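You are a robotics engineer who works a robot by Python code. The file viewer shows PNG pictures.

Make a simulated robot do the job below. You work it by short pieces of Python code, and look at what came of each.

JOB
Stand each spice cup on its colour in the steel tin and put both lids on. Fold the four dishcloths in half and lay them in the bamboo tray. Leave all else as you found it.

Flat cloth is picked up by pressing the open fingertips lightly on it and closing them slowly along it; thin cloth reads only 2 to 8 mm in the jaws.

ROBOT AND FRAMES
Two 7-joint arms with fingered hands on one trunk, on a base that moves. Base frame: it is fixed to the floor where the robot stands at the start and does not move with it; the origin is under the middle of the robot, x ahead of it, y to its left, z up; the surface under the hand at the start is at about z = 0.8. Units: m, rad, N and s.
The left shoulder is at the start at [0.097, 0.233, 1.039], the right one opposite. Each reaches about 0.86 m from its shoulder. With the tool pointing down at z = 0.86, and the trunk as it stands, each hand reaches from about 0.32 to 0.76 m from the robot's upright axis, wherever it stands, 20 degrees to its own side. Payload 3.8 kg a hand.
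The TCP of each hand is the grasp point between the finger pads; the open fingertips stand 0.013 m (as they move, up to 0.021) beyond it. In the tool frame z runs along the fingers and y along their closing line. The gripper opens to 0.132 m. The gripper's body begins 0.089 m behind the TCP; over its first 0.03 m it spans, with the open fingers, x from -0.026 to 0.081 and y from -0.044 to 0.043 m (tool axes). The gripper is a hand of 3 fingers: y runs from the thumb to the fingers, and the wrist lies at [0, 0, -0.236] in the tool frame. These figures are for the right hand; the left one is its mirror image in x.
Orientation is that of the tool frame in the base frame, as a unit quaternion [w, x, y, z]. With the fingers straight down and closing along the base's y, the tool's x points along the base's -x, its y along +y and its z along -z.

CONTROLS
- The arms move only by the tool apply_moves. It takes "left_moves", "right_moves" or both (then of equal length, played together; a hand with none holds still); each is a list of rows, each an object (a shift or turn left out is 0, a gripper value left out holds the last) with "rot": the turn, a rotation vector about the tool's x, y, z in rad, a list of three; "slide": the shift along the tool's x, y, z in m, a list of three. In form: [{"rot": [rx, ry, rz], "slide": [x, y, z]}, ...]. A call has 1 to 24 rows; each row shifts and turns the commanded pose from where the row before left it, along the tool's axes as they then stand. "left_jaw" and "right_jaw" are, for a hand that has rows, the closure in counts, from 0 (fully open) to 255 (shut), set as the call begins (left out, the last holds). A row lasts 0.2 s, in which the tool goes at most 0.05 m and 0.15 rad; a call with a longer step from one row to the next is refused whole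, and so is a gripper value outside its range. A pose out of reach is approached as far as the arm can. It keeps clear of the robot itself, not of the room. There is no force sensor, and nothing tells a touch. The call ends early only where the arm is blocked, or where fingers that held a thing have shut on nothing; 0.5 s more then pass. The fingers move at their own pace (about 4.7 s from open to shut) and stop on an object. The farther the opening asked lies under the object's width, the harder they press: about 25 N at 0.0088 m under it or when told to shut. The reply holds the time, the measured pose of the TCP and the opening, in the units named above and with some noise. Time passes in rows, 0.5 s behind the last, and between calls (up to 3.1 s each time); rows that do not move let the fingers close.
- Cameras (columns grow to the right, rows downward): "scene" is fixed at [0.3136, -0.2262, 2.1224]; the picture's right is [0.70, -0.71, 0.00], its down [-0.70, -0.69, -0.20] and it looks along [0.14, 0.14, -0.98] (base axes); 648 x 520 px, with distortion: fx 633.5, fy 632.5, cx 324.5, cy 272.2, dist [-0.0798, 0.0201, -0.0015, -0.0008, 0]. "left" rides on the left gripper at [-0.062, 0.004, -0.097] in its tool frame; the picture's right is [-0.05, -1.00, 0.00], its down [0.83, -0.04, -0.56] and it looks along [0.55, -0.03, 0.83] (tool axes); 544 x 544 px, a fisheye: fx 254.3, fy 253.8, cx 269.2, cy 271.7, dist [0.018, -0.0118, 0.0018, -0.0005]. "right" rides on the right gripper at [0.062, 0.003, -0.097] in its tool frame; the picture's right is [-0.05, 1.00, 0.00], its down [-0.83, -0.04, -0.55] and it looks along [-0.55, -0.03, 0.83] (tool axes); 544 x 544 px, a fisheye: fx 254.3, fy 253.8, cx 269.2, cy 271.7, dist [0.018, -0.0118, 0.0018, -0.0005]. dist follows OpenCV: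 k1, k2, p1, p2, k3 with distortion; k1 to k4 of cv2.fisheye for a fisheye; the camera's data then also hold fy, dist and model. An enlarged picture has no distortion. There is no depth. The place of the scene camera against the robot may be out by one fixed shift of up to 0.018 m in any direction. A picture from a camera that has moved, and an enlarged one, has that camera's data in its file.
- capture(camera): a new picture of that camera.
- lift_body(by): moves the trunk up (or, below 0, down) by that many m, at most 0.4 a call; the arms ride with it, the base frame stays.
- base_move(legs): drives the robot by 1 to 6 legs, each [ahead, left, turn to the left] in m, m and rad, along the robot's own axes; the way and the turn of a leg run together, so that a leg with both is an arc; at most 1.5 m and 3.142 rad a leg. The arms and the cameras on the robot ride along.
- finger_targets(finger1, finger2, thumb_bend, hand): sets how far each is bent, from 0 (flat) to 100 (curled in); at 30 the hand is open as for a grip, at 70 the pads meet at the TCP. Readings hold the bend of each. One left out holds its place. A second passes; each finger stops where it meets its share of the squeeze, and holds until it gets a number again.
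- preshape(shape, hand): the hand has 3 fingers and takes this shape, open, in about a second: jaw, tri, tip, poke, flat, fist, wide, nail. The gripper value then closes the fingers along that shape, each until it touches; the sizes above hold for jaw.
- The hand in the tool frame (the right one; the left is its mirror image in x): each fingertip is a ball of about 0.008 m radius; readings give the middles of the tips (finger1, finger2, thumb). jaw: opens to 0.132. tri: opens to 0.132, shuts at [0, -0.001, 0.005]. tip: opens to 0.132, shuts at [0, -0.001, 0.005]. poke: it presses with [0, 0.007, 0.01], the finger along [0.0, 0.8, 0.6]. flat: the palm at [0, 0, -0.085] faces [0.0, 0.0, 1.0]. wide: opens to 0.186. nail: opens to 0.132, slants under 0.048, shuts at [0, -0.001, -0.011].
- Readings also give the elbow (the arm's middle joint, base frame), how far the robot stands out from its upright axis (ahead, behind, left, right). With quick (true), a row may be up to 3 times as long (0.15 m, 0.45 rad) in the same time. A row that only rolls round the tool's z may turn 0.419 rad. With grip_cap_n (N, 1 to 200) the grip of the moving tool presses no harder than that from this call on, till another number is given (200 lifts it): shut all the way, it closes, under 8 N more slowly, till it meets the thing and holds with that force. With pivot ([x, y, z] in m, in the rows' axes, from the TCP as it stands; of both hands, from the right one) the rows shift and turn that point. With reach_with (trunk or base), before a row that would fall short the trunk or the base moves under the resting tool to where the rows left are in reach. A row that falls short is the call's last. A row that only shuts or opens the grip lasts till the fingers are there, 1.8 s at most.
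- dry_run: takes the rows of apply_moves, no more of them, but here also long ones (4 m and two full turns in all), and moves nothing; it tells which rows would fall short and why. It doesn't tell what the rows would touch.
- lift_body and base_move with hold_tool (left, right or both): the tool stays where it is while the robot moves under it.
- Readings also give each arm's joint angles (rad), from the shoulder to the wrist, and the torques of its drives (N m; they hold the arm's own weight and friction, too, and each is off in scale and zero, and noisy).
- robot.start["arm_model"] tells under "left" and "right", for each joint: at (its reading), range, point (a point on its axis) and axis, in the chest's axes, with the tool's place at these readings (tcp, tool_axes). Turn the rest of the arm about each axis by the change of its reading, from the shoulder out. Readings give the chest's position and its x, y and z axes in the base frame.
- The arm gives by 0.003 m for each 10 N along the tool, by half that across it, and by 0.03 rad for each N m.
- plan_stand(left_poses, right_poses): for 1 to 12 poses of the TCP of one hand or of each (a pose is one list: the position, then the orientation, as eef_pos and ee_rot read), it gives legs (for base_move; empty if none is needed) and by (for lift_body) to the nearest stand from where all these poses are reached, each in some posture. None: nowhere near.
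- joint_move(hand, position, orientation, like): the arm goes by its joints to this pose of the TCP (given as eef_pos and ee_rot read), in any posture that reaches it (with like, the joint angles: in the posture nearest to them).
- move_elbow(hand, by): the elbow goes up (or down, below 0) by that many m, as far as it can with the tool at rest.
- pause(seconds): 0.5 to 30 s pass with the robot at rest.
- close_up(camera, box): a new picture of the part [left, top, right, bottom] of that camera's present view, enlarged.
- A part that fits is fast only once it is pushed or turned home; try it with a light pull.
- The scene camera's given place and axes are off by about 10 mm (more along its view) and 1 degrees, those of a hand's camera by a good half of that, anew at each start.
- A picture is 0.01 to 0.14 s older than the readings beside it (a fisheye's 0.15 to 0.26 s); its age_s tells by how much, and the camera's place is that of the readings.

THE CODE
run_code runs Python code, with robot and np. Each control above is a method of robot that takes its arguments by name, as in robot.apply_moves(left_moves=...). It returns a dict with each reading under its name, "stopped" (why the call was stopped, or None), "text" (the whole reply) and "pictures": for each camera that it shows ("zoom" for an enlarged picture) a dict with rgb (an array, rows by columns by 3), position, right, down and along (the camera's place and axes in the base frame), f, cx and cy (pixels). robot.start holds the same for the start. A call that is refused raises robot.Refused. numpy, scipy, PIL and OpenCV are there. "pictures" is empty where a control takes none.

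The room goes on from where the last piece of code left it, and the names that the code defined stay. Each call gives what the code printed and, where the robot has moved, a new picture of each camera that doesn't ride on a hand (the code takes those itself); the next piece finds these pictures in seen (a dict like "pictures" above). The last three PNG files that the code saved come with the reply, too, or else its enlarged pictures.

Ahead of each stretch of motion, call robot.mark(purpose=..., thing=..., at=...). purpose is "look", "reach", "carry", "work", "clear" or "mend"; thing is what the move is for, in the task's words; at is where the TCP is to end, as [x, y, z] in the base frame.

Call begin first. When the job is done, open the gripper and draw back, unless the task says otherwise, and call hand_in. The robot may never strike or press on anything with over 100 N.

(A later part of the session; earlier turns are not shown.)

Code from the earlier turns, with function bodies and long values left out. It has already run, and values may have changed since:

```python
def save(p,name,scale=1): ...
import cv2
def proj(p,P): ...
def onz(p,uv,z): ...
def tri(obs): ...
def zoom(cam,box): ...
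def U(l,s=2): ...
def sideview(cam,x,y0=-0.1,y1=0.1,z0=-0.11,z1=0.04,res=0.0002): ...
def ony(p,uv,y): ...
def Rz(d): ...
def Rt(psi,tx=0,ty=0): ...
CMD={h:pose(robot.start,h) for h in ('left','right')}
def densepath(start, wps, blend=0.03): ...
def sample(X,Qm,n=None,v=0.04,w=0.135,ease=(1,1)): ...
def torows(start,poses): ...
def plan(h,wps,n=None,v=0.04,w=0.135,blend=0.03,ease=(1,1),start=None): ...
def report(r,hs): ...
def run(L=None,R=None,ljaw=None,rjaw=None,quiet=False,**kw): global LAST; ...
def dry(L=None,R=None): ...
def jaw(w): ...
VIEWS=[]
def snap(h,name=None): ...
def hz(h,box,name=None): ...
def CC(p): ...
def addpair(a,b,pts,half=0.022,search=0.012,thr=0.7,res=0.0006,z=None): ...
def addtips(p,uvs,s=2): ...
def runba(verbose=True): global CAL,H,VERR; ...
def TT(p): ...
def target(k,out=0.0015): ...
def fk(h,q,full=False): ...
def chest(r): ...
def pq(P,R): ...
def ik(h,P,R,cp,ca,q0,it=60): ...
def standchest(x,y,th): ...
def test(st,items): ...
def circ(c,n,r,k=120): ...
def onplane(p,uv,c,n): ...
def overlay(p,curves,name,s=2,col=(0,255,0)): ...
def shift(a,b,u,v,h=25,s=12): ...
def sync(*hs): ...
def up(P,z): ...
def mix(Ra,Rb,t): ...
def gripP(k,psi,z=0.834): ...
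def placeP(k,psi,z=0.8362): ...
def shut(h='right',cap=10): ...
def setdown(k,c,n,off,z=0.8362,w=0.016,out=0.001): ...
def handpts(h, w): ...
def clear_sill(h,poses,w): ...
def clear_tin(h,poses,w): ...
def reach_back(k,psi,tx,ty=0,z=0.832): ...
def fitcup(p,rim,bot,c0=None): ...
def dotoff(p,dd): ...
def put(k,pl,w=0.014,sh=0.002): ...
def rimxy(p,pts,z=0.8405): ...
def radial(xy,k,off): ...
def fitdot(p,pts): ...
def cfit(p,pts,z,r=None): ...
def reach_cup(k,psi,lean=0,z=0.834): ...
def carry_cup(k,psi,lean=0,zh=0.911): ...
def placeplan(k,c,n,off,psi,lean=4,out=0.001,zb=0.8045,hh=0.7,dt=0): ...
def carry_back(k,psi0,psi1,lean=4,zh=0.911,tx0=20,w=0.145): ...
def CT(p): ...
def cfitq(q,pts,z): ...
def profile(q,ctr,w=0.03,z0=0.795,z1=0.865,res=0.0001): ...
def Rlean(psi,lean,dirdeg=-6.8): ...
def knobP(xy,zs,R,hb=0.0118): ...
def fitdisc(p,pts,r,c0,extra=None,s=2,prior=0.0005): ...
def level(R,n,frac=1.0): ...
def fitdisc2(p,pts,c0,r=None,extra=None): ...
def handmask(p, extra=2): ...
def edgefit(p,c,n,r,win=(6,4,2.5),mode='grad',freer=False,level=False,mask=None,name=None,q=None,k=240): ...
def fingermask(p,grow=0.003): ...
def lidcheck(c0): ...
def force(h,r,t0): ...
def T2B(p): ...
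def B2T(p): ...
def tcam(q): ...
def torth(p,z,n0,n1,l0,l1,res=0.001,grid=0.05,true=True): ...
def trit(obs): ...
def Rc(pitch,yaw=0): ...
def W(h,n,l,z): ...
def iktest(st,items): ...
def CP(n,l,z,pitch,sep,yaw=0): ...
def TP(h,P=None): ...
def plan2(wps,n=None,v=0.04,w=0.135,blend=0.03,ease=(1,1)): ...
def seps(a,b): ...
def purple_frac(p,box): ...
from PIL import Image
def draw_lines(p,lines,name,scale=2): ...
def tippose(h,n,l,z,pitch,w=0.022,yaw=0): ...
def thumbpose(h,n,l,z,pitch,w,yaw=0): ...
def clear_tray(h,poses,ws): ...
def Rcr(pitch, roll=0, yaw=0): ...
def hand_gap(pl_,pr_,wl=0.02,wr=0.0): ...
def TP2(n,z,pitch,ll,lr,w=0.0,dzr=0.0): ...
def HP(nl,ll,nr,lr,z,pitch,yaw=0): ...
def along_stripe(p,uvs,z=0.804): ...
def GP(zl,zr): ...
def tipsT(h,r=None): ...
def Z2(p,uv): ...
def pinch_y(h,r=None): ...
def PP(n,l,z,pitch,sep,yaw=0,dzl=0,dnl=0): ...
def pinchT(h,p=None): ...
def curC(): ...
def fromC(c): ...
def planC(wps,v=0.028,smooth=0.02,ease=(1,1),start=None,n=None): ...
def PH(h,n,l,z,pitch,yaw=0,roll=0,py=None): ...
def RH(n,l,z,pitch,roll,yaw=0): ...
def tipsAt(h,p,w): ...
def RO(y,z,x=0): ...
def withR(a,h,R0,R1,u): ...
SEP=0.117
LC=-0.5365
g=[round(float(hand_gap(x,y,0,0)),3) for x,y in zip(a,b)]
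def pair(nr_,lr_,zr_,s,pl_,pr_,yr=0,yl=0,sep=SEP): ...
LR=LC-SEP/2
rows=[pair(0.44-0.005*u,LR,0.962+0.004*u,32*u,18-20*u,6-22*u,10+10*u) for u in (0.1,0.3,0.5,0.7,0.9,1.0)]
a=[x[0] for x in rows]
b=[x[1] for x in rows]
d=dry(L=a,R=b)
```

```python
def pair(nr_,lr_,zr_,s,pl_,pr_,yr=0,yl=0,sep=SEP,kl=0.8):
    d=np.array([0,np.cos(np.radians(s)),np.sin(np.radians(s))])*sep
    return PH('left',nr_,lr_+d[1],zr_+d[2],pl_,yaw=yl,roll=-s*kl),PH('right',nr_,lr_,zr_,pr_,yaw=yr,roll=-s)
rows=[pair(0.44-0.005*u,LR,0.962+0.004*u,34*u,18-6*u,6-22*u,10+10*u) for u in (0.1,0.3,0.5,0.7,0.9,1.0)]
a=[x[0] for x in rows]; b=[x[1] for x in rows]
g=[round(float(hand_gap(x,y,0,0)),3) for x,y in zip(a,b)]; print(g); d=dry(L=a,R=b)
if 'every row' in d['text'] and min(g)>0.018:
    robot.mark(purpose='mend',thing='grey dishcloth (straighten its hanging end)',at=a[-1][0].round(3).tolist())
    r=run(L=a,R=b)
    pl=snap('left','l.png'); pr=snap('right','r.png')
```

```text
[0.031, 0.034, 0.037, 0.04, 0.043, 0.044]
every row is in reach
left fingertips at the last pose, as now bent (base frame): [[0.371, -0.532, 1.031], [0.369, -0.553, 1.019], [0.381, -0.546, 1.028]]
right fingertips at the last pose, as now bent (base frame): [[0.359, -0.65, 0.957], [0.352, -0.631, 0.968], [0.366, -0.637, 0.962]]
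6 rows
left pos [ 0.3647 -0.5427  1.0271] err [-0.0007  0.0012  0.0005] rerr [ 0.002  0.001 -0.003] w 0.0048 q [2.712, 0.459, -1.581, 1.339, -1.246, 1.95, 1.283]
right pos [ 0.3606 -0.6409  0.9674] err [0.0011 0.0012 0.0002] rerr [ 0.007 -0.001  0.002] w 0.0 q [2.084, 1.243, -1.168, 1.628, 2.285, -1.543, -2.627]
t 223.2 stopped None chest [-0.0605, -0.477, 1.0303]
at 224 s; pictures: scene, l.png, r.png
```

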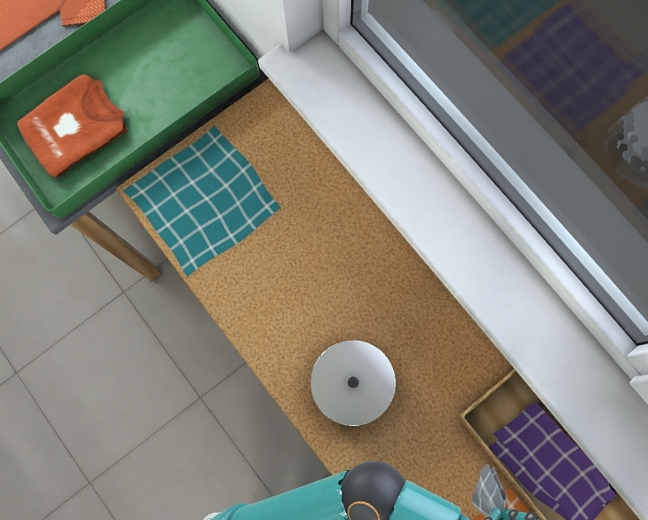

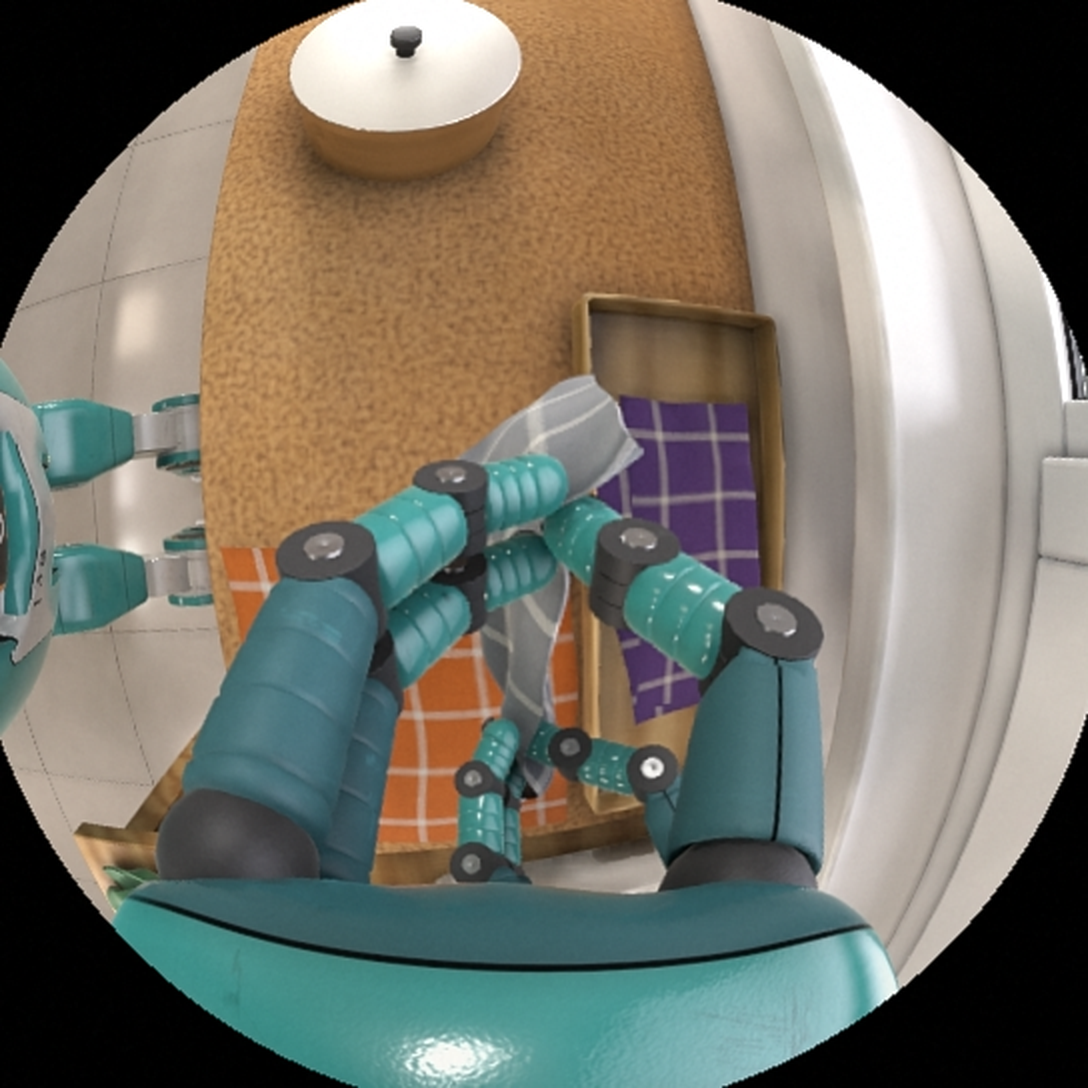

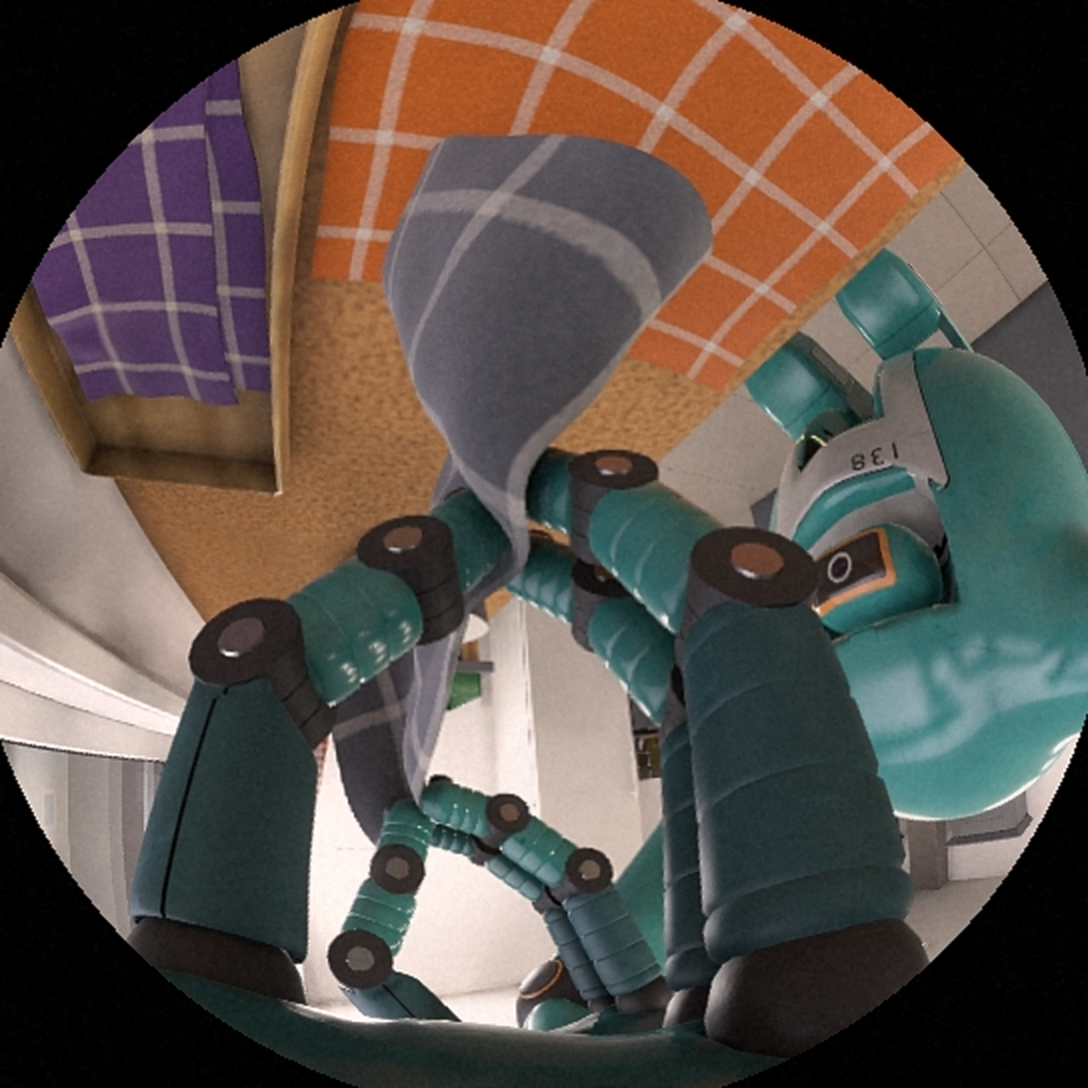

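```python
for i,v in list(enumerate(VIEWS))[82:]:
    print(i,v['hand'],np.round(B2T(v['position']),3),np.round(B2T(v['along']),2))
def persp(p,dirT,upT=(0,0,1),f=500,size=700):
    q=tcam(CC(p)); z=np.array(dirT,float); z/=np.linalg.norm(z); x=np.cross(z,upT); x/=np.linalg.norm(x); y=np.cross(z,x)
    u,v=np.meshgrid(np.arange(size)-size/2,np.arange(size)-size/2); D=u[...,None]/f*x+v[...,None]/f*y+z
    uv=proj(q,q['position']+D.reshape(-1,3)).astype(np.float32)
    im=cv2.remap(np.ascontiguousarray(p['rgb']),uv[:,0].reshape(size,size),uv[:,1].reshape(size,size),cv2.INTER_CUBIC)
    return dict(rgb=im,position=q['position'],right=x,down=y,along=z,f=f,cx=size/2,cy=size/2)
idx=[i for i,v in enumerate(VIEWS) if v['hand']=='left'][-3:]
PV=[persp(VIEWS[i],(0,-1,-0.5),f=450) for i in (41,idx[1])]
Image.fromarray(np.hstack([p['rgb'] for p in PV])).save('o.png')
```

```text
82 left [ 0.577 -0.45   0.893] [ 0.6  -0.56 -0.57]
83 right [ 0.575 -0.699  0.898] [ 0.6   0.56 -0.57]
84 left [ 0.382 -0.227  0.932] [ 0.01 -0.55 -0.83]
85 right [ 0.377 -0.53   0.937] [ 0.01  0.55 -0.83]
86 left [ 0.378 -0.228  0.91 ] [ 0.01 -0.55 -0.83]
87 right [ 0.373 -0.53   0.913] [ 0.01  0.55 -0.83]
88 left [ 0.377 -0.228  0.907] [ 0.01 -0.55 -0.83]
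89 right [ 0.372 -0.53   0.912] [ 0.01  0.56 -0.83]
90 left [ 0.378 -0.23   0.922] [ 0.   -0.56 -0.83]
91 right [ 0.381 -0.53   0.934] [ 0.01  0.56 -0.83]
92 left [ 0.38  -0.235  0.91 ] [ 0.01 -0.55 -0.83]
93 right [ 0.384 -0.528  0.944] [ 0.01  0.56 -0.83]
94 left [ 0.38  -0.235  0.908] [ 0.01 -0.55 -0.83]
95 right [ 0.384 -0.528  0.943] [ 0.01  0.56 -0.83]
96 left [ 0.387 -0.414  1.031] [ 0.47 -0.56 -0.68]
97 right [ 0.4   -0.708  1.044] [ 0.47  0.55 -0.69]
98 left [ 0.532 -0.414  0.918] [ 0.51 -0.56 -0.66]
99 right [ 0.545 -0.708  0.932] [ 0.51  0.56 -0.66]
100 left [ 0.544 -0.418  0.904] [ 0.58 -0.56 -0.6 ]
101 right [ 0.574 -0.712  0.92 ] [ 0.57  0.56 -0.6 ]
102 left [ 0.544 -0.418  0.904] [ 0.58 -0.55 -0.6 ]
103 right [ 0.574 -0.712  0.92 ] [ 0.57  0.55 -0.6 ]
104 left [ 0.523 -0.413  0.953] [ 0.34 -0.56 -0.76]
105 right [ 0.525 -0.677  0.974] [ 0.37  0.56 -0.74]
106 left [ 0.528 -0.395  0.964] [ 0.4 -0.7 -0.6]
107 right [ 0.525 -0.678  0.974] [ 0.37  0.56 -0.74]
108 left [ 0.528 -0.395  0.964] [ 0.4  -0.69 -0.6 ]
109 right [ 0.488 -0.66   0.895] [ 0.65  0.74 -0.19]
110 right [ 0.512 -0.658  0.891] [ 0.65  0.74 -0.19]
111 right [ 0.509 -0.668  0.901] [ 0.65  0.74 -0.19]
112 right [ 0.506 -0.67   0.903] [ 0.65  0.74 -0.19]
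113 left [ 0.381 -0.414  1.038] [ 0.44 -0.56 -0.71]
114 right [ 0.388 -0.657  1.046] [ 0.44  0.55 -0.71]
115 left [ 0.399 -0.415  1.048] [ 0.28 -0.56 -0.78]
116 right [ 0.437 -0.658  1.059] [ 0.02  0.57 -0.82]
117 left [ 0.404 -0.484  1.14 ] [ 0.2  -0.12 -0.97]
118 right [ 0.478 -0.689  1.017] [-0.38  0.83 -0.41]
at 224 s; pictures: o.png
```

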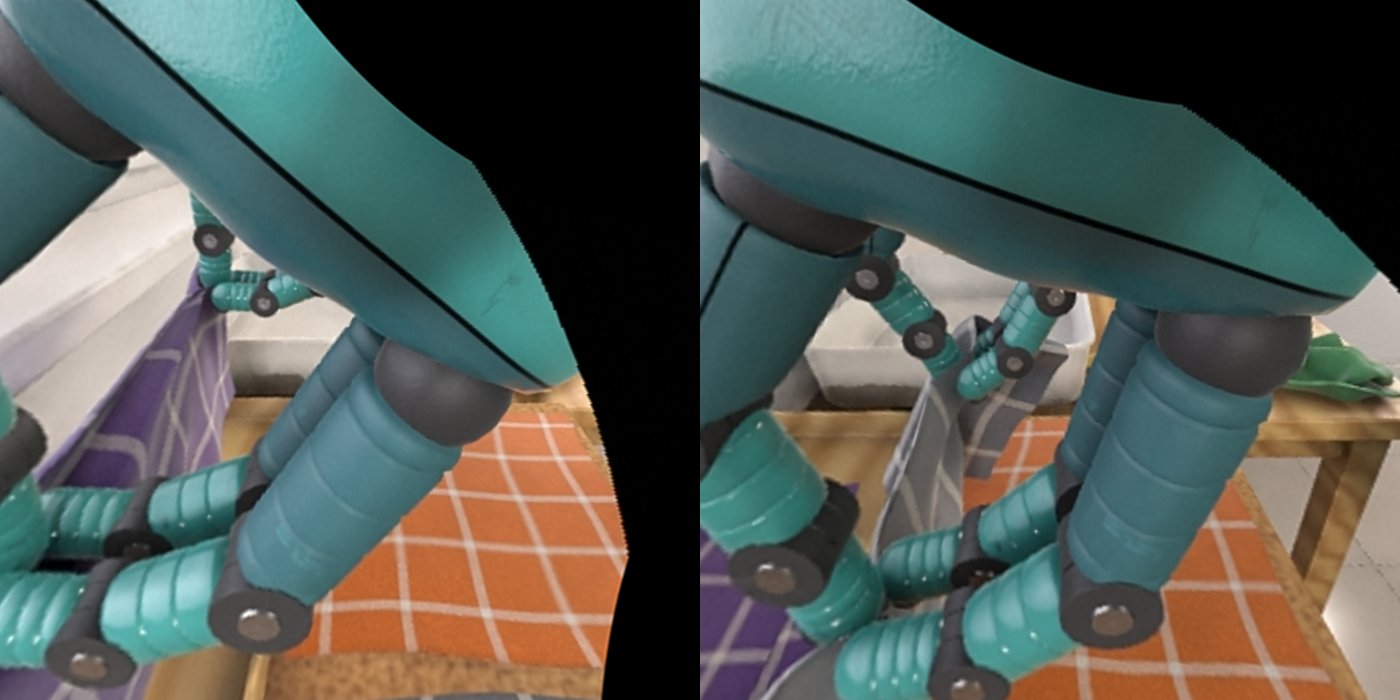

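```python
tg=np.array([0.5,-0.87,0.88])
ids=(96,104,106,115,97,117)
PV={i:persp(VIEWS[i],tg-B2T(VIEWS[i]['position']),f=420,size=460) for i in ids}
Image.fromarray(np.vstack([np.hstack([PV[i]['rgb'] for i in ids[:3]]),np.hstack([PV[i]['rgb'] for i in ids[3:]])])).save('o.png')
```

```text
at 224 s; pictures: o.png
```

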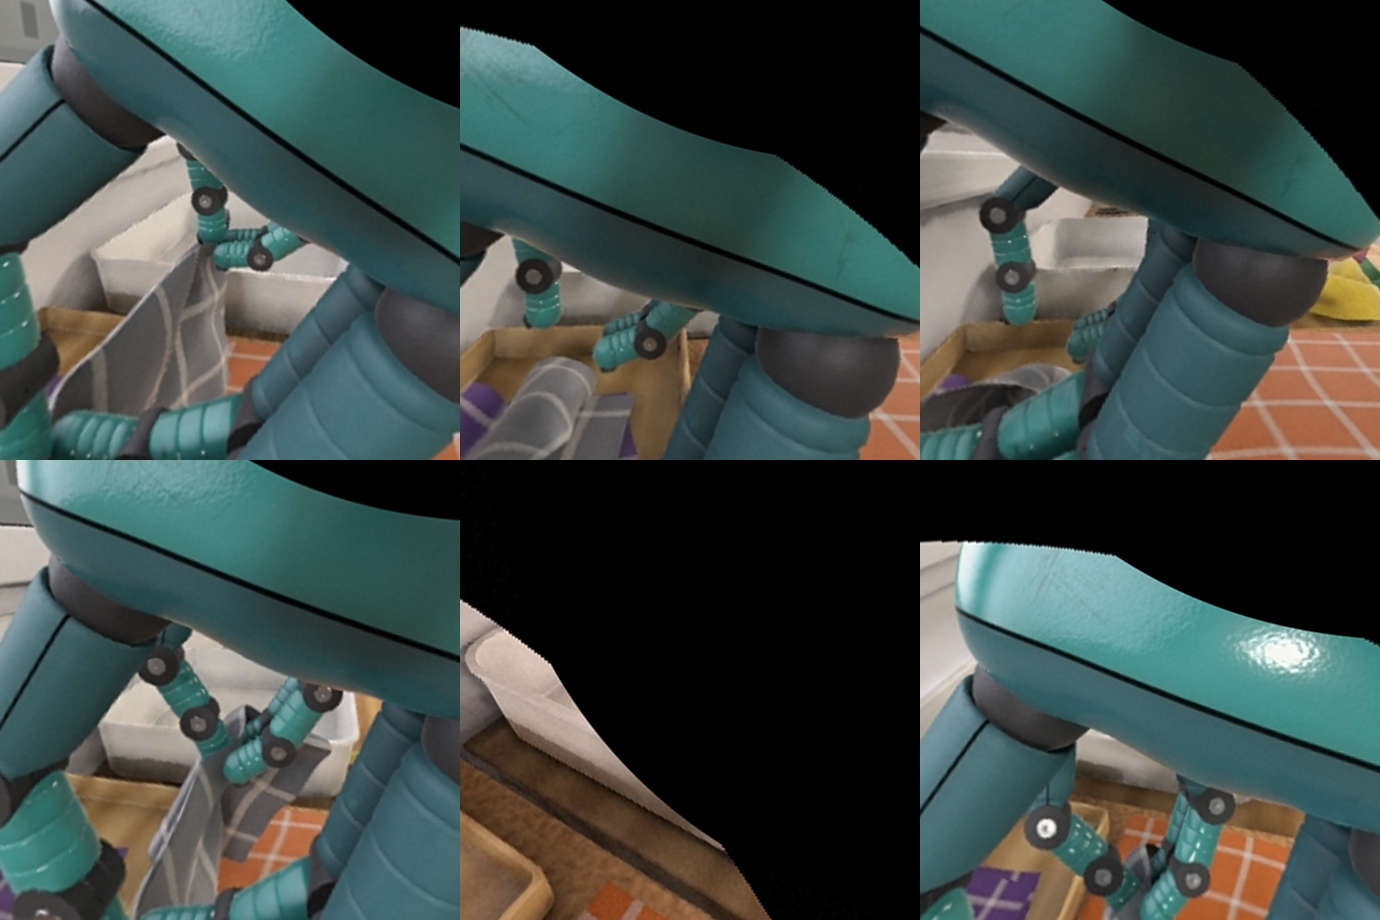

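```python
X,e=tri([(PV[96],[(92,253)]),(PV[97],[(467-460,658-460)])]); print('far corner',X.round(3),np.round(e,3))
print('near corner',onz(PV[115],[(357,735-460)],X[2]).round(3), 'rim pts',onz(PV[96],[(330,280),(230,267)],X[2]).round(3))
```

```text
far corner [ 0.657 -0.825  0.86 ] [0.001 0.001]
near corner [[ 0.354 -0.836  0.86 ]] rim pts [[ 0.38  -0.816  0.86 ]
 [ 0.487 -0.825  0.86 ]]
at 224 s; pictures: none, as the robot has not moved
```

```python
def smoothpath(pts,n,ease=(1,1),wts=None,sm=0.08):
    pts=np.array(pts,float); seg=np.linalg.norm(np.diff(pts[:,:3],axis=0),axis=1)
    seg=np.maximum(seg,np.radians(np.abs(np.diff(pts[:,3:],axis=0)).max(1))*0.2); s=np.r_[0,np.cumsum(seg)]; ss=np.linspace(0,s[-1],300)
    D=np.stack([np.interp(ss,s,pts[:,k]) for k in range(pts.shape[1])],1); m=int(300*sm)
    E=np.vstack([2*D[0]-D[m:0:-1],D,2*D[-1]-D[-2:-m-2:-1]]); ker=np.hanning(2*m+1); ker/=ker.sum()
    D=np.stack([np.convolve(E[:,k],ker,'valid') for k in range(pts.shape[1])],1); wt=np.ones(n)
    if ease[0]: wt[0]=0.45; wt[1]=0.85
    if ease[1]: wt[-1]=0.4; wt[-2]=0.8
    u=np.cumsum(wt)/wt.sum()*s[-1]; return np.stack([np.interp(u,ss,D[:,k]) for k in range(pts.shape[1])],1)
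Q=smoothpath([(0.435,LR,0.966,34,12,-16,20),(0.437,-0.660,0.956,34,12,-9,18),(0.445,-0.665,0.935,32,12,-5,16),(0.472,-0.640,0.903,19,14,0,12),(0.505,-0.612,0.885,8,17,7,8)],10)
rows=[pair(*q) for q in Q]; a=[x[0] for x in rows]; b=[x[1] for x in rows]
g=[round(float(hand_gap(x,y,0,0)),3) for x,y in zip(a,b)]; cs=np.r_[clear_sill('left',a,0.0),clear_sill('right',b,0.0)]; print(g,cs.min()); d=dry(L=a,R=b)
print([round(np.linalg.norm(x['rot']),3) for x in torows(CMD['right'],b)],[round(np.linalg.norm(x['slide']),3) for x in torows(CMD['left'],a)])
if 'every row' in d['text'] and min(g)>0.015:
    robot.mark(purpose='carry',thing='grey dishcloth (lay it folded in the bamboo tray)',at=pair(0.6,LR,0.85,0,27,23,3)[0][0].round(3).tolist())
    r=run(L=a,R=b)
    pl=snap('left','l.png'); pr=snap('right','r.png')
```

```text
[0.043, 0.042, 0.041, 0.039, 0.037, 0.036, 0.034, 0.032, 0.031, 0.03] 77
every row is in reach
left fingertips at the last pose, as now bent (base frame): [[0.441, -0.539, 0.896], [0.438, -0.563, 0.893], [0.451, -0.553, 0.898]]
right fingertips at the last pose, as now bent (base frame): [[0.425, -0.678, 0.879], [0.424, -0.654, 0.882], [0.435, -0.666, 0.882]]
[np.float64(0.019), np.float64(0.036), np.float64(0.042), np.float64(0.049), np.float64(0.072), np.float64(0.102), np.float64(0.104), np.float64(0.101), np.float64(0.082), np.float64(0.041)] [np.float64(0.01), np.float64(0.018), np.float64(0.022), np.float64(0.019), np.float64(0.025), np.float64(0.032), np.float64(0.032), np.float64(0.029), np.float64(0.023), np.float64(0.011)]
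10 rows
left pos [ 0.4346 -0.5514  0.8954] err [-0.0007 -0.0004  0.    ] rerr [-0.001 -0.     0.002] w 0.0048 q [2.442, 0.654, -1.6, 1.576, -1.499, 1.461, 1.403]
right pos [ 0.4282 -0.6664  0.8863] err [0.0012 0.0006 0.0002] rerr [-0.004  0.001  0.003] w 0.0 q [2.119, 1.171, -1.321, 1.751, 1.742, -1.419, -2.204]
t 226.9 stopped None chest [-0.0605, -0.4772, 1.03]
at 227 s; pictures: scene, l.png, r.png
```

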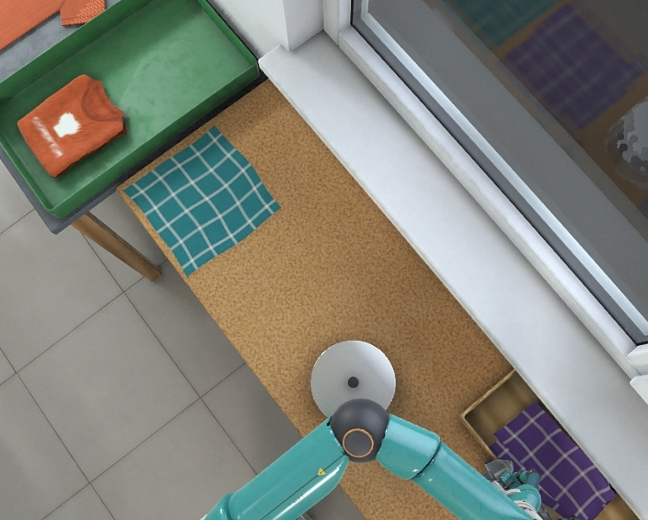

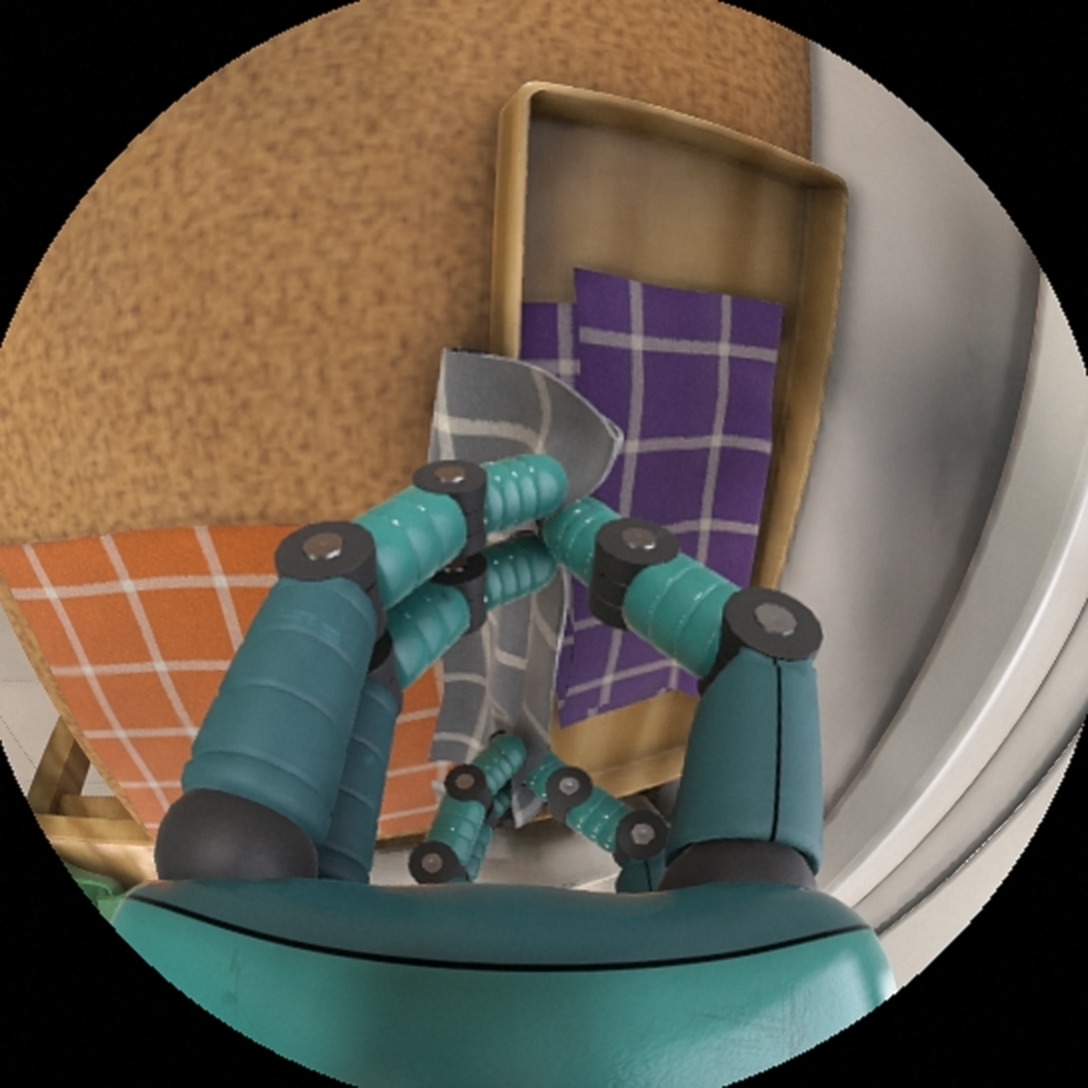

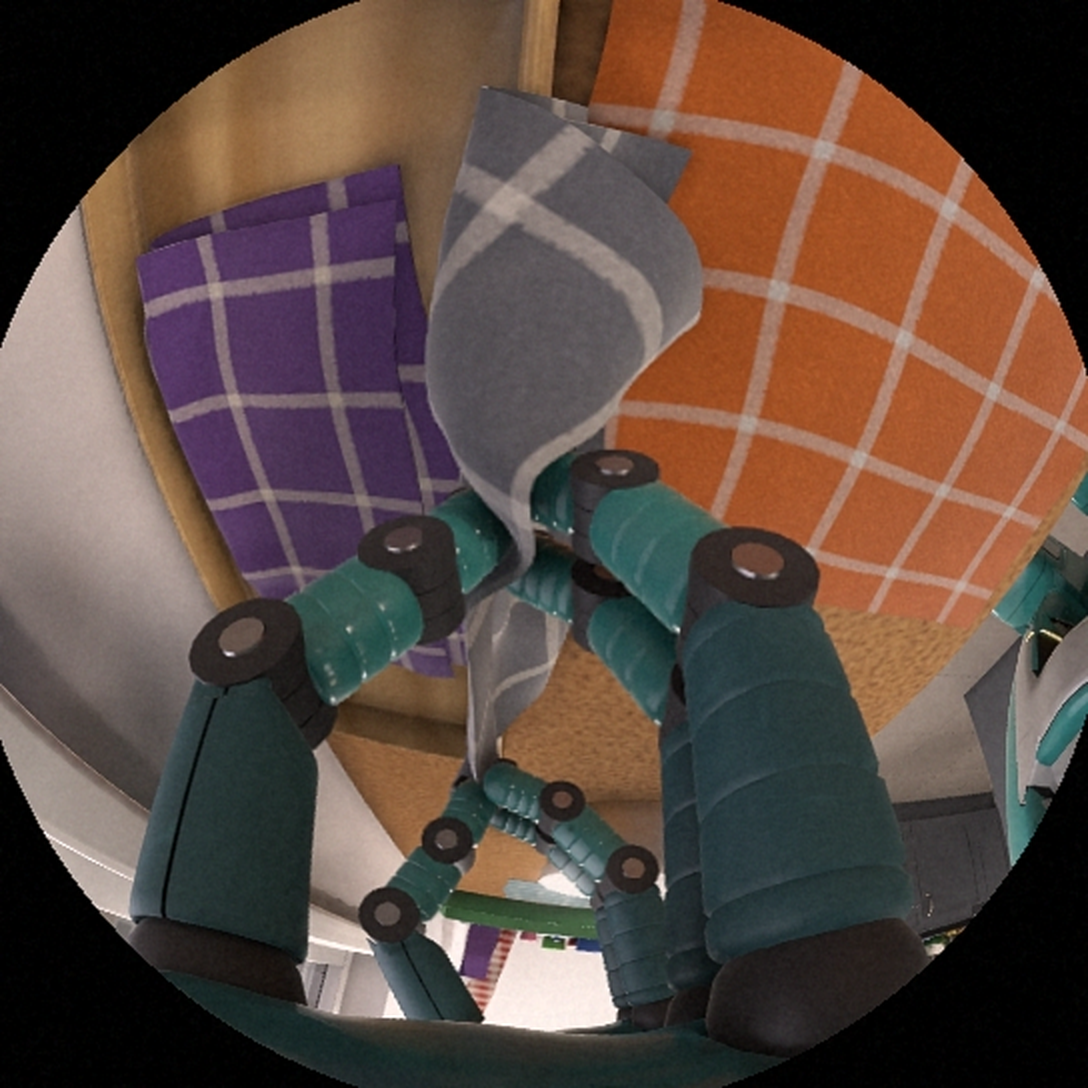

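```python
Q=smoothpath([(0.505,-0.612,0.885,8,17,7,8),(0.552,-0.598,0.876,2,21,10,14),(0.585,-0.596,0.860,0,25,18,14),(0.598,-0.596,0.849,0,27,22,12)],7)
rows=[pair(*q) for q in Q]; a=[x[0] for x in rows]; b=[x[1] for x in rows]
g=[round(float(hand_gap(x,y,0,0)),3) for x,y in zip(a,b)]; cs=np.r_[clear_sill('left',a,0.0),clear_sill('right',b,0.0)]; ct=np.r_[clear_tray('left',a,[0.02]*len(a)),clear_tray('right',b,[0.02]*len(b))]; print(g,cs,ct.min()); d=dry(L=a,R=b)
if 'every row' in d['text'] and min(g)>0.015 and cs.min()>=12:
    r=run(L=a,R=b)
    pl=snap('left','l.png'); pr=snap('right','r.png')
    zs=zoom('scene',[470,400,630,520]); zs['hand']='scene'; save(zs,'zs.png',1.5)
```

```text
[0.03, 0.03, 0.031, 0.032, 0.032, 0.032, 0.032] [83 70 55 43 37 35 36 70 57 42 32 24 22 22] 20
every row is in reach
left fingertips at the last pose, as now bent (base frame): [[0.536, -0.534, 0.842], [0.533, -0.558, 0.841], [0.545, -0.547, 0.847]]
right fingertips at the last pose, as now bent (base frame): [[0.521, -0.674, 0.843], [0.519, -0.65, 0.843], [0.53, -0.661, 0.847]]
7 rows
left pos [ 0.5297 -0.5457  0.8419] err [-0.0006 -0.0003  0.0004] rerr [ 0.001  0.002 -0.005] w 0.0048 q [2.309, 0.686, -1.676, 1.475, -1.747, 1.19, 1.354]
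right pos [ 0.5224 -0.6608  0.8492] err [ 0.0011  0.0014 -0.0006] rerr [-0.002  0.002  0.006] w 0.0 q [2.094, 1.018, -1.412, 1.587, 1.424, -1.26, -2.264]
t 228.9 stopped None chest [-0.0604, -0.477, 1.0302]
at 230 s; pictures: scene, l.png, r.png, zs.png
```

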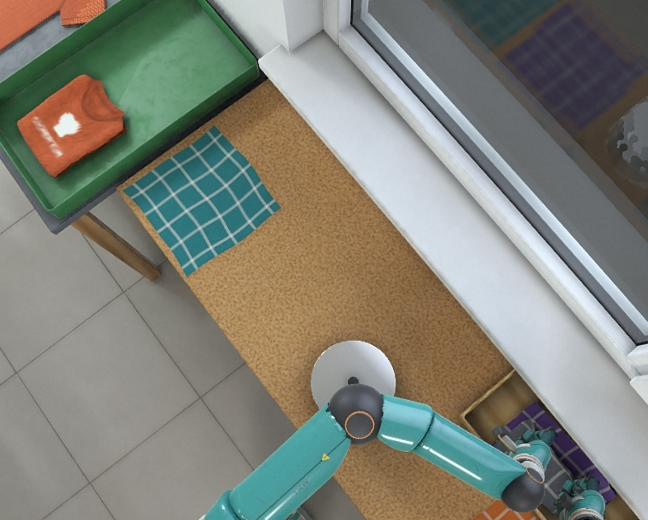

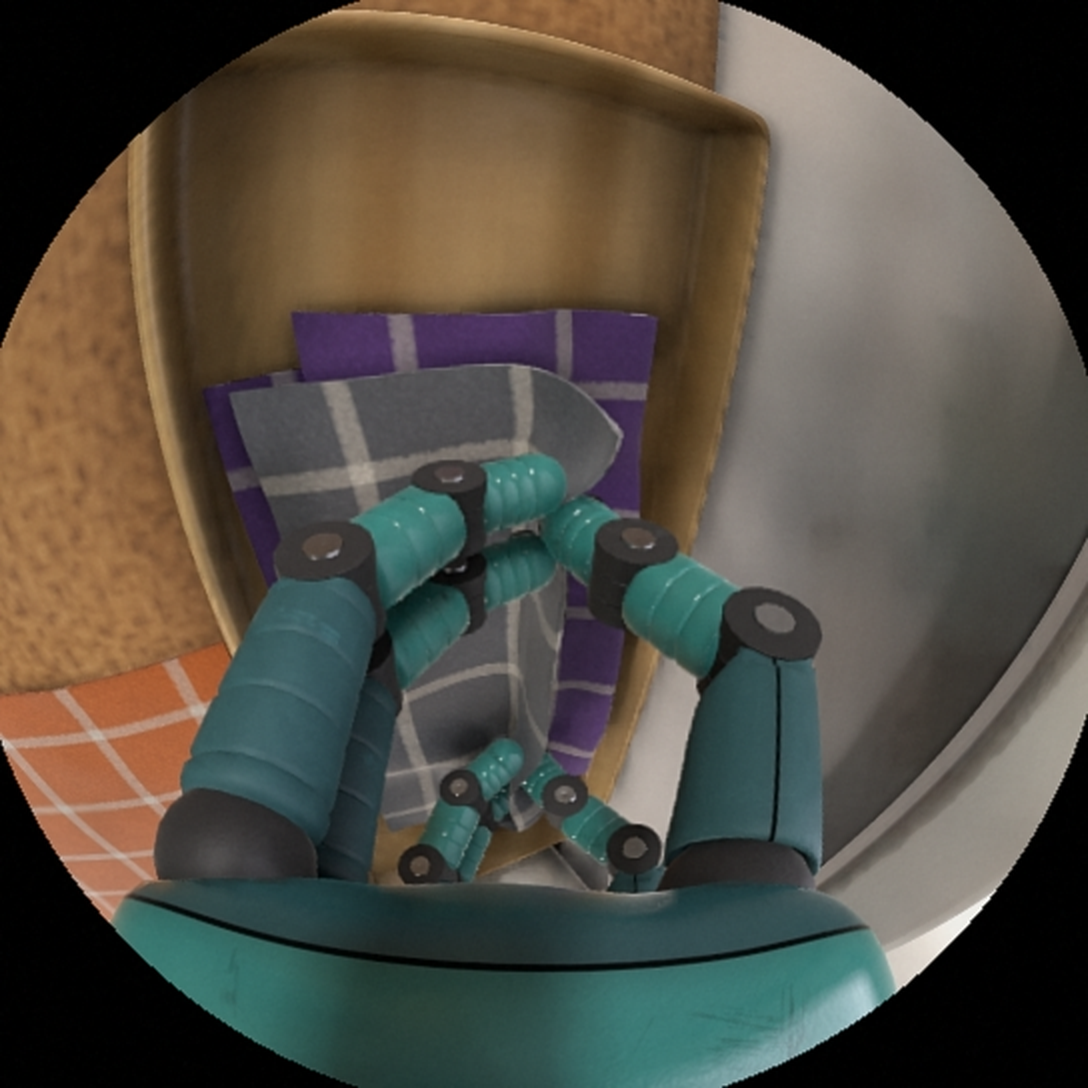

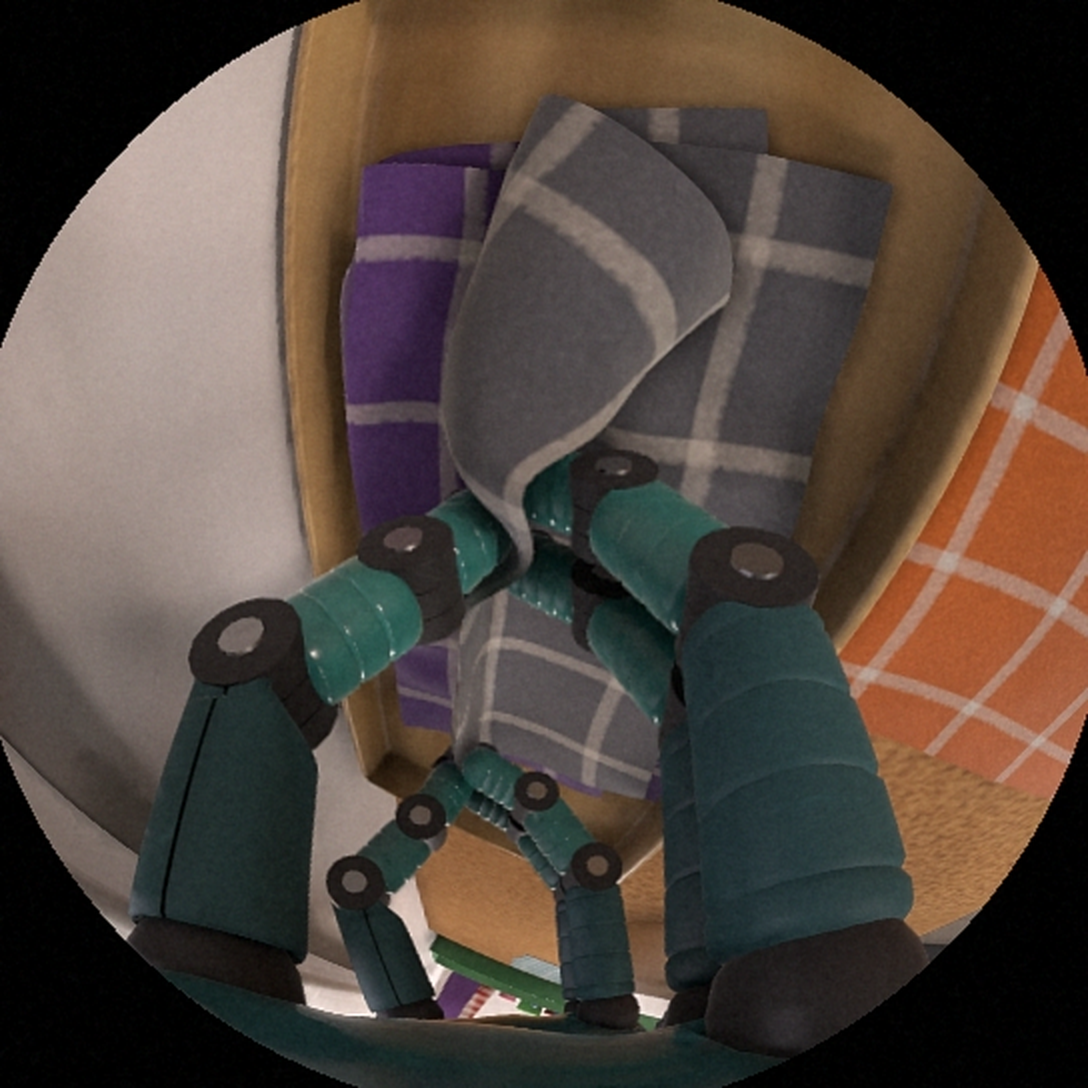

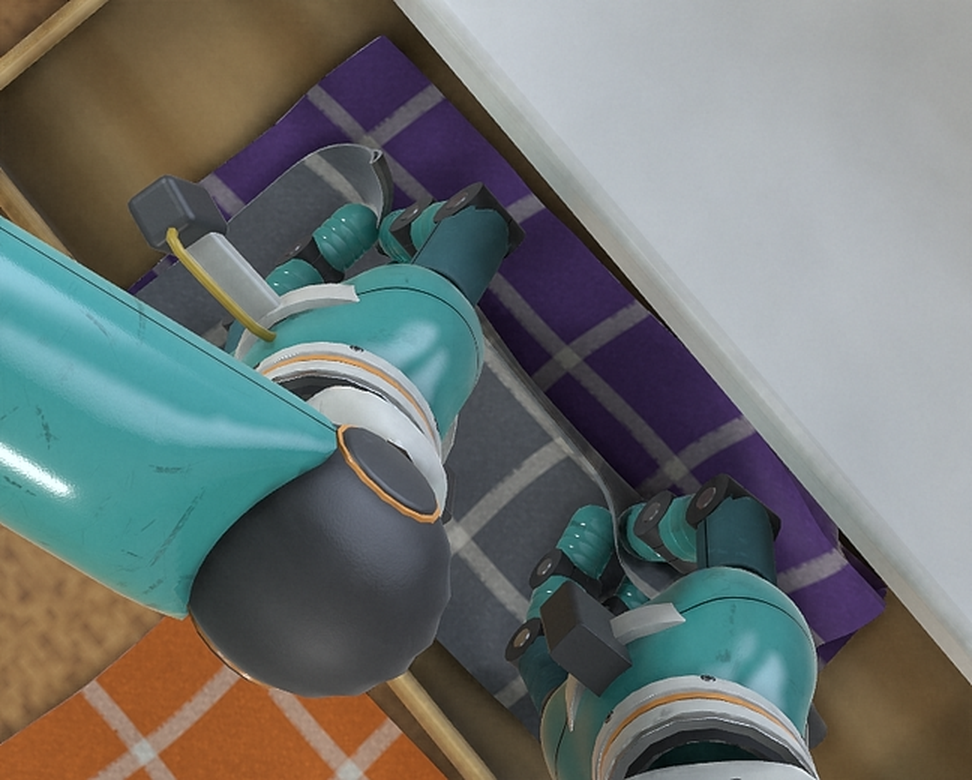

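```python
for nm,p,uv in [('L top',pl,(231,393)),('R top',pr,(891,185)),('R bot',pr,(766,109)),('R stripe top',pr,(771,156)),('R stripe bot',pr,(664,108)),('roll corner',pr,(548,96)),('crease end',pr,(730,295))]:
    for z in (0.812,0.818,0.83):
        print(nm,z,np.round(onz(tcam(CT(p)),U([uv]),z)[0],4),end='; ')
    print()
zr=hz('right',[230,30,470,230],'zr.png'); zl=hz('left',[180,330,310,440],'zl.png')
```

```text
L top 0.812 [ 0.5287 -0.4433  0.812 ]; L top 0.818 [ 0.5294 -0.4418  0.818 ]; L top 0.83 [ 0.5307 -0.4388  0.83  ]; 
R top 0.812 [ 0.5399 -0.6853  0.812 ]; R top 0.818 [ 0.5413 -0.6841  0.818 ]; R top 0.83 [ 0.5441 -0.6817  0.83  ]; 
R bot 0.812 [ 0.569  -0.6925  0.812 ]; R bot 0.818 [ 0.5689 -0.6909  0.818 ]; R bot 0.83 [ 0.5687 -0.6877  0.83  ]; 
R stripe top 0.812 [ 0.566 -0.682  0.812]; R stripe top 0.818 [ 0.566  -0.6809  0.818 ]; R stripe top 0.83 [ 0.5661 -0.6788  0.83  ]; 
R stripe bot 0.812 [ 0.5899 -0.6872  0.812 ]; R stripe bot 0.818 [ 0.5888 -0.6859  0.818 ]; R stripe bot 0.83 [ 0.5864 -0.6833  0.83  ]; 
roll corner 0.812 [ 0.6162 -0.6868  0.812 ]; roll corner 0.818 [ 0.6137 -0.6855  0.818 ]; roll corner 0.83 [ 0.6087 -0.6829  0.83  ]; 
crease end 0.812 [ 0.5672 -0.6487  0.812 ]; crease end 0.818 [ 0.5672 -0.6493  0.818 ]; crease end 0.83 [ 0.5672 -0.6506  0.83  ];
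at 230 s; pictures: zr.png, zl.png
```

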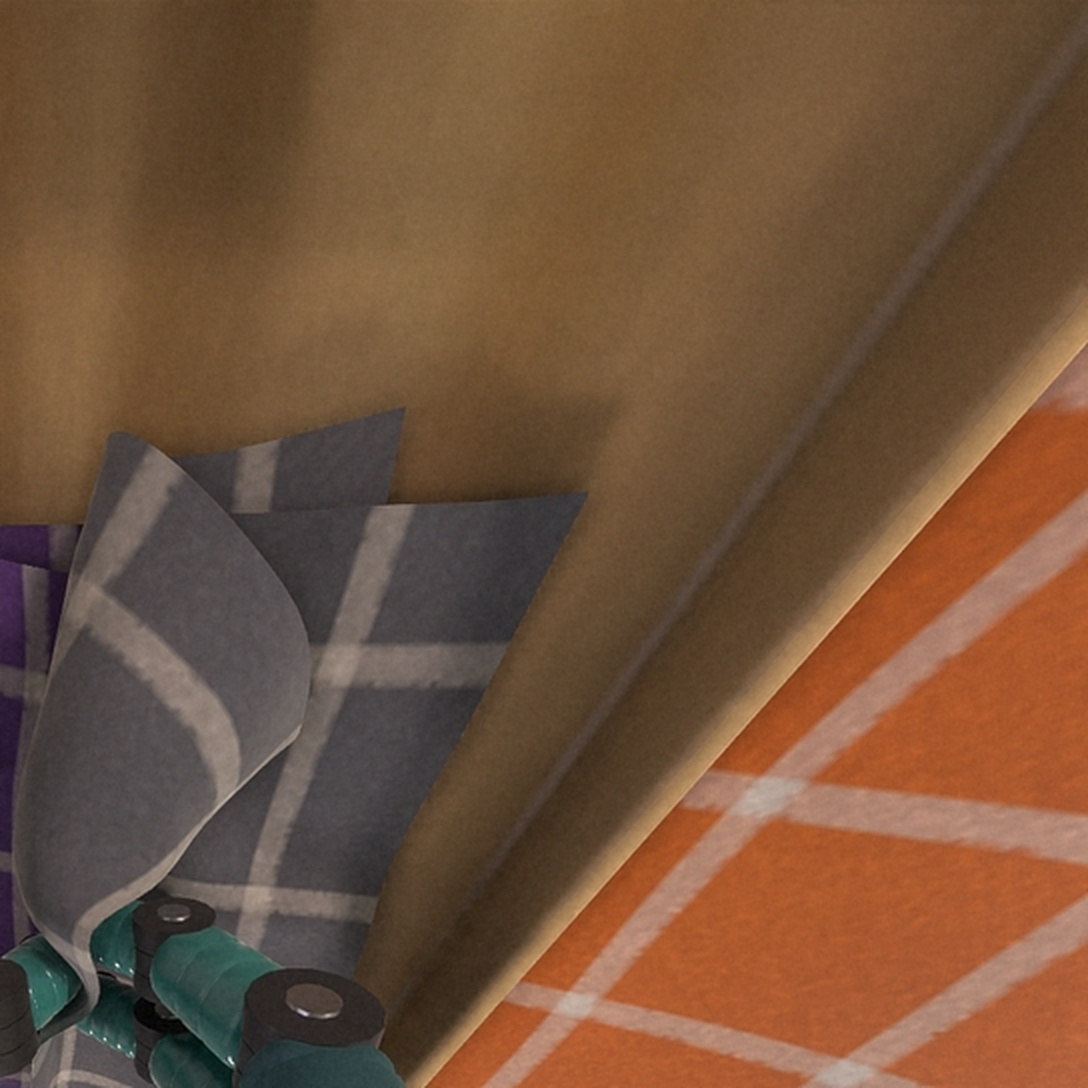

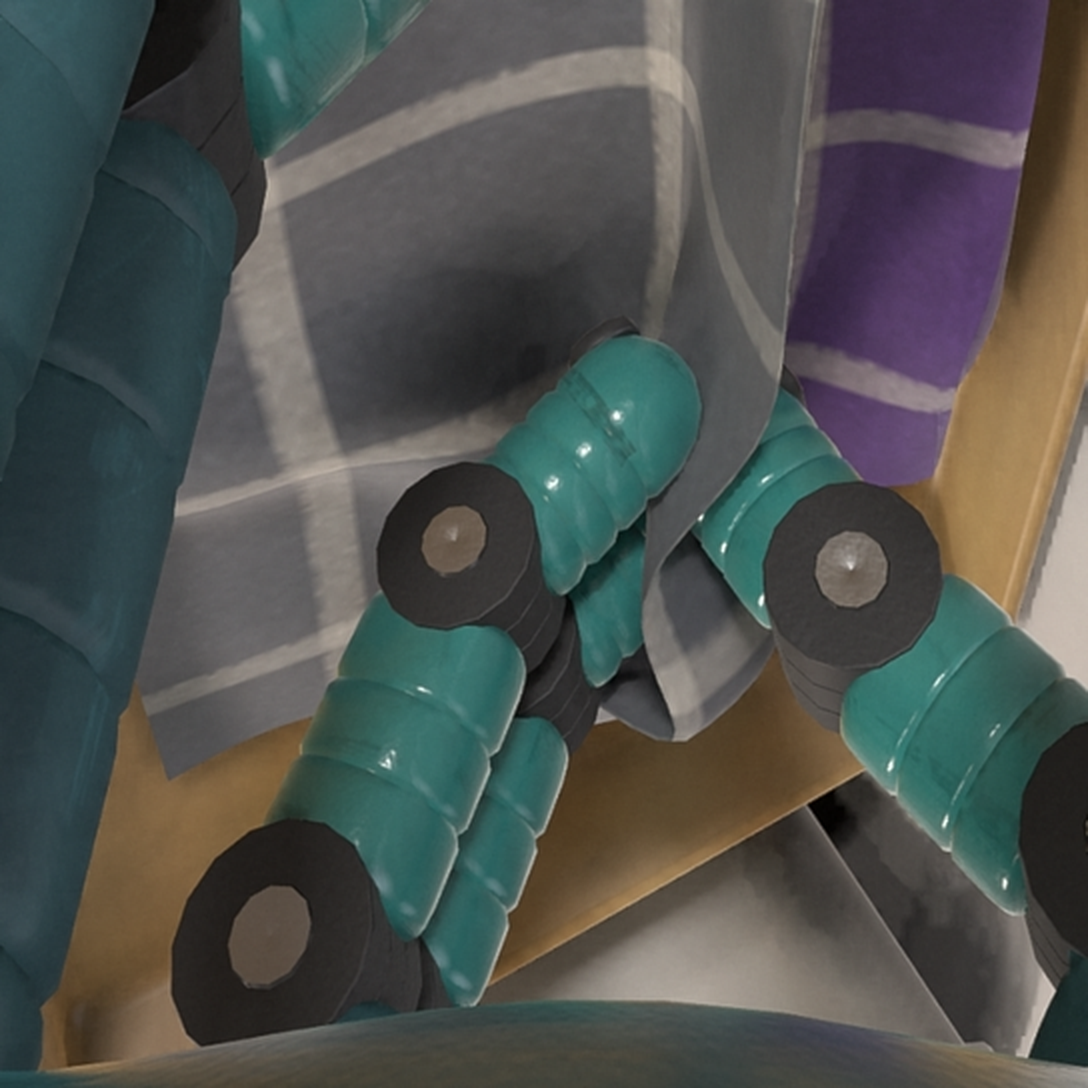

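```python
print(tipsT('right').round(4))
def FT(n,l,z,pitch,w,yaw=0):
    R_=Rc(pitch,yaw); return (W('right',n,l,z)-R_@np.array([0,0.008+w/2,0.0055]),R_)
spec=[(0.5955,-0.596,0.841,24,0.002,11),(0.5955,-0.596,0.839,27,0.008,9),(0.596,-0.599,0.835,30,0.013,6),(0.598,-0.608,0.832,32,0.019,3),(0.600,-0.619,0.832,33,0.022,0),(0.602,-0.630,0.833,33,0.022,0),(0.603,-0.638,0.835,33,0.022,0),(0.603,-0.642,0.837,33,0.022,0)]
b=[FT(*s) for s in spec]
cs=clear_sill('right',b,0.022); ct=clear_tray('right',b,[0.022]*len(b)); print(cs,ct,[round(float(hand_gap(CMD['left'],y,0,0.02)),3) for y in b]); d=dry(R=b)
if 'every row' in d['text'] and cs.min()>=12 and ct.min()>=8:
    robot.mark(purpose='mend',thing='grey dishcloth (unroll the end of its crease)',at=b[-1][0].round(3).tolist())
    r=run(R=b,rjaw=jaw(0.022)); print(r['right_fingertips'])
    pl=snap('left'); pr=snap('right','r.png'); zl=hz('left',[190,330,320,450],'zl.png')
    zs=zoom('scene',[520,440,630,520]); zs['hand']='scene'; save(zs,'zs.png',1.5)
```

```text
[[ 0.5978 -0.6063  0.8434]
 [ 0.5921 -0.5831  0.843 ]
 [ 0.6049 -0.5924  0.8483]]
[19 20 23 22 21 19 17 15] [33 31 27 27 29 31 34 35] [0.03, 0.028, 0.028, 0.034, 0.042, 0.053, 0.062, 0.066]
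every row is in reach
right fingertips at the last pose, as now bent (base frame): [[0.533, -0.721, 0.846], [0.536, -0.698, 0.846], [0.543, -0.711, 0.853]]
8 rows
right pos [ 0.5352 -0.7102  0.8528] err [ 0.0006 -0.0003 -0.0004] rerr [ 0.004 -0.     0.002] w 0.023 q [2.065, 1.127, -1.443, 1.726, 1.175, -1.201, -1.955]
t 232.1 stopped None chest [-0.0605, -0.4771, 1.0305]
[[0.0121, 0.019, 0.005], [-0.0119, 0.0187, 0.005], [0.0002, -0.0198, 0.0043]]
at 232 s; pictures: scene, r.png, zl.png, zs.png
```

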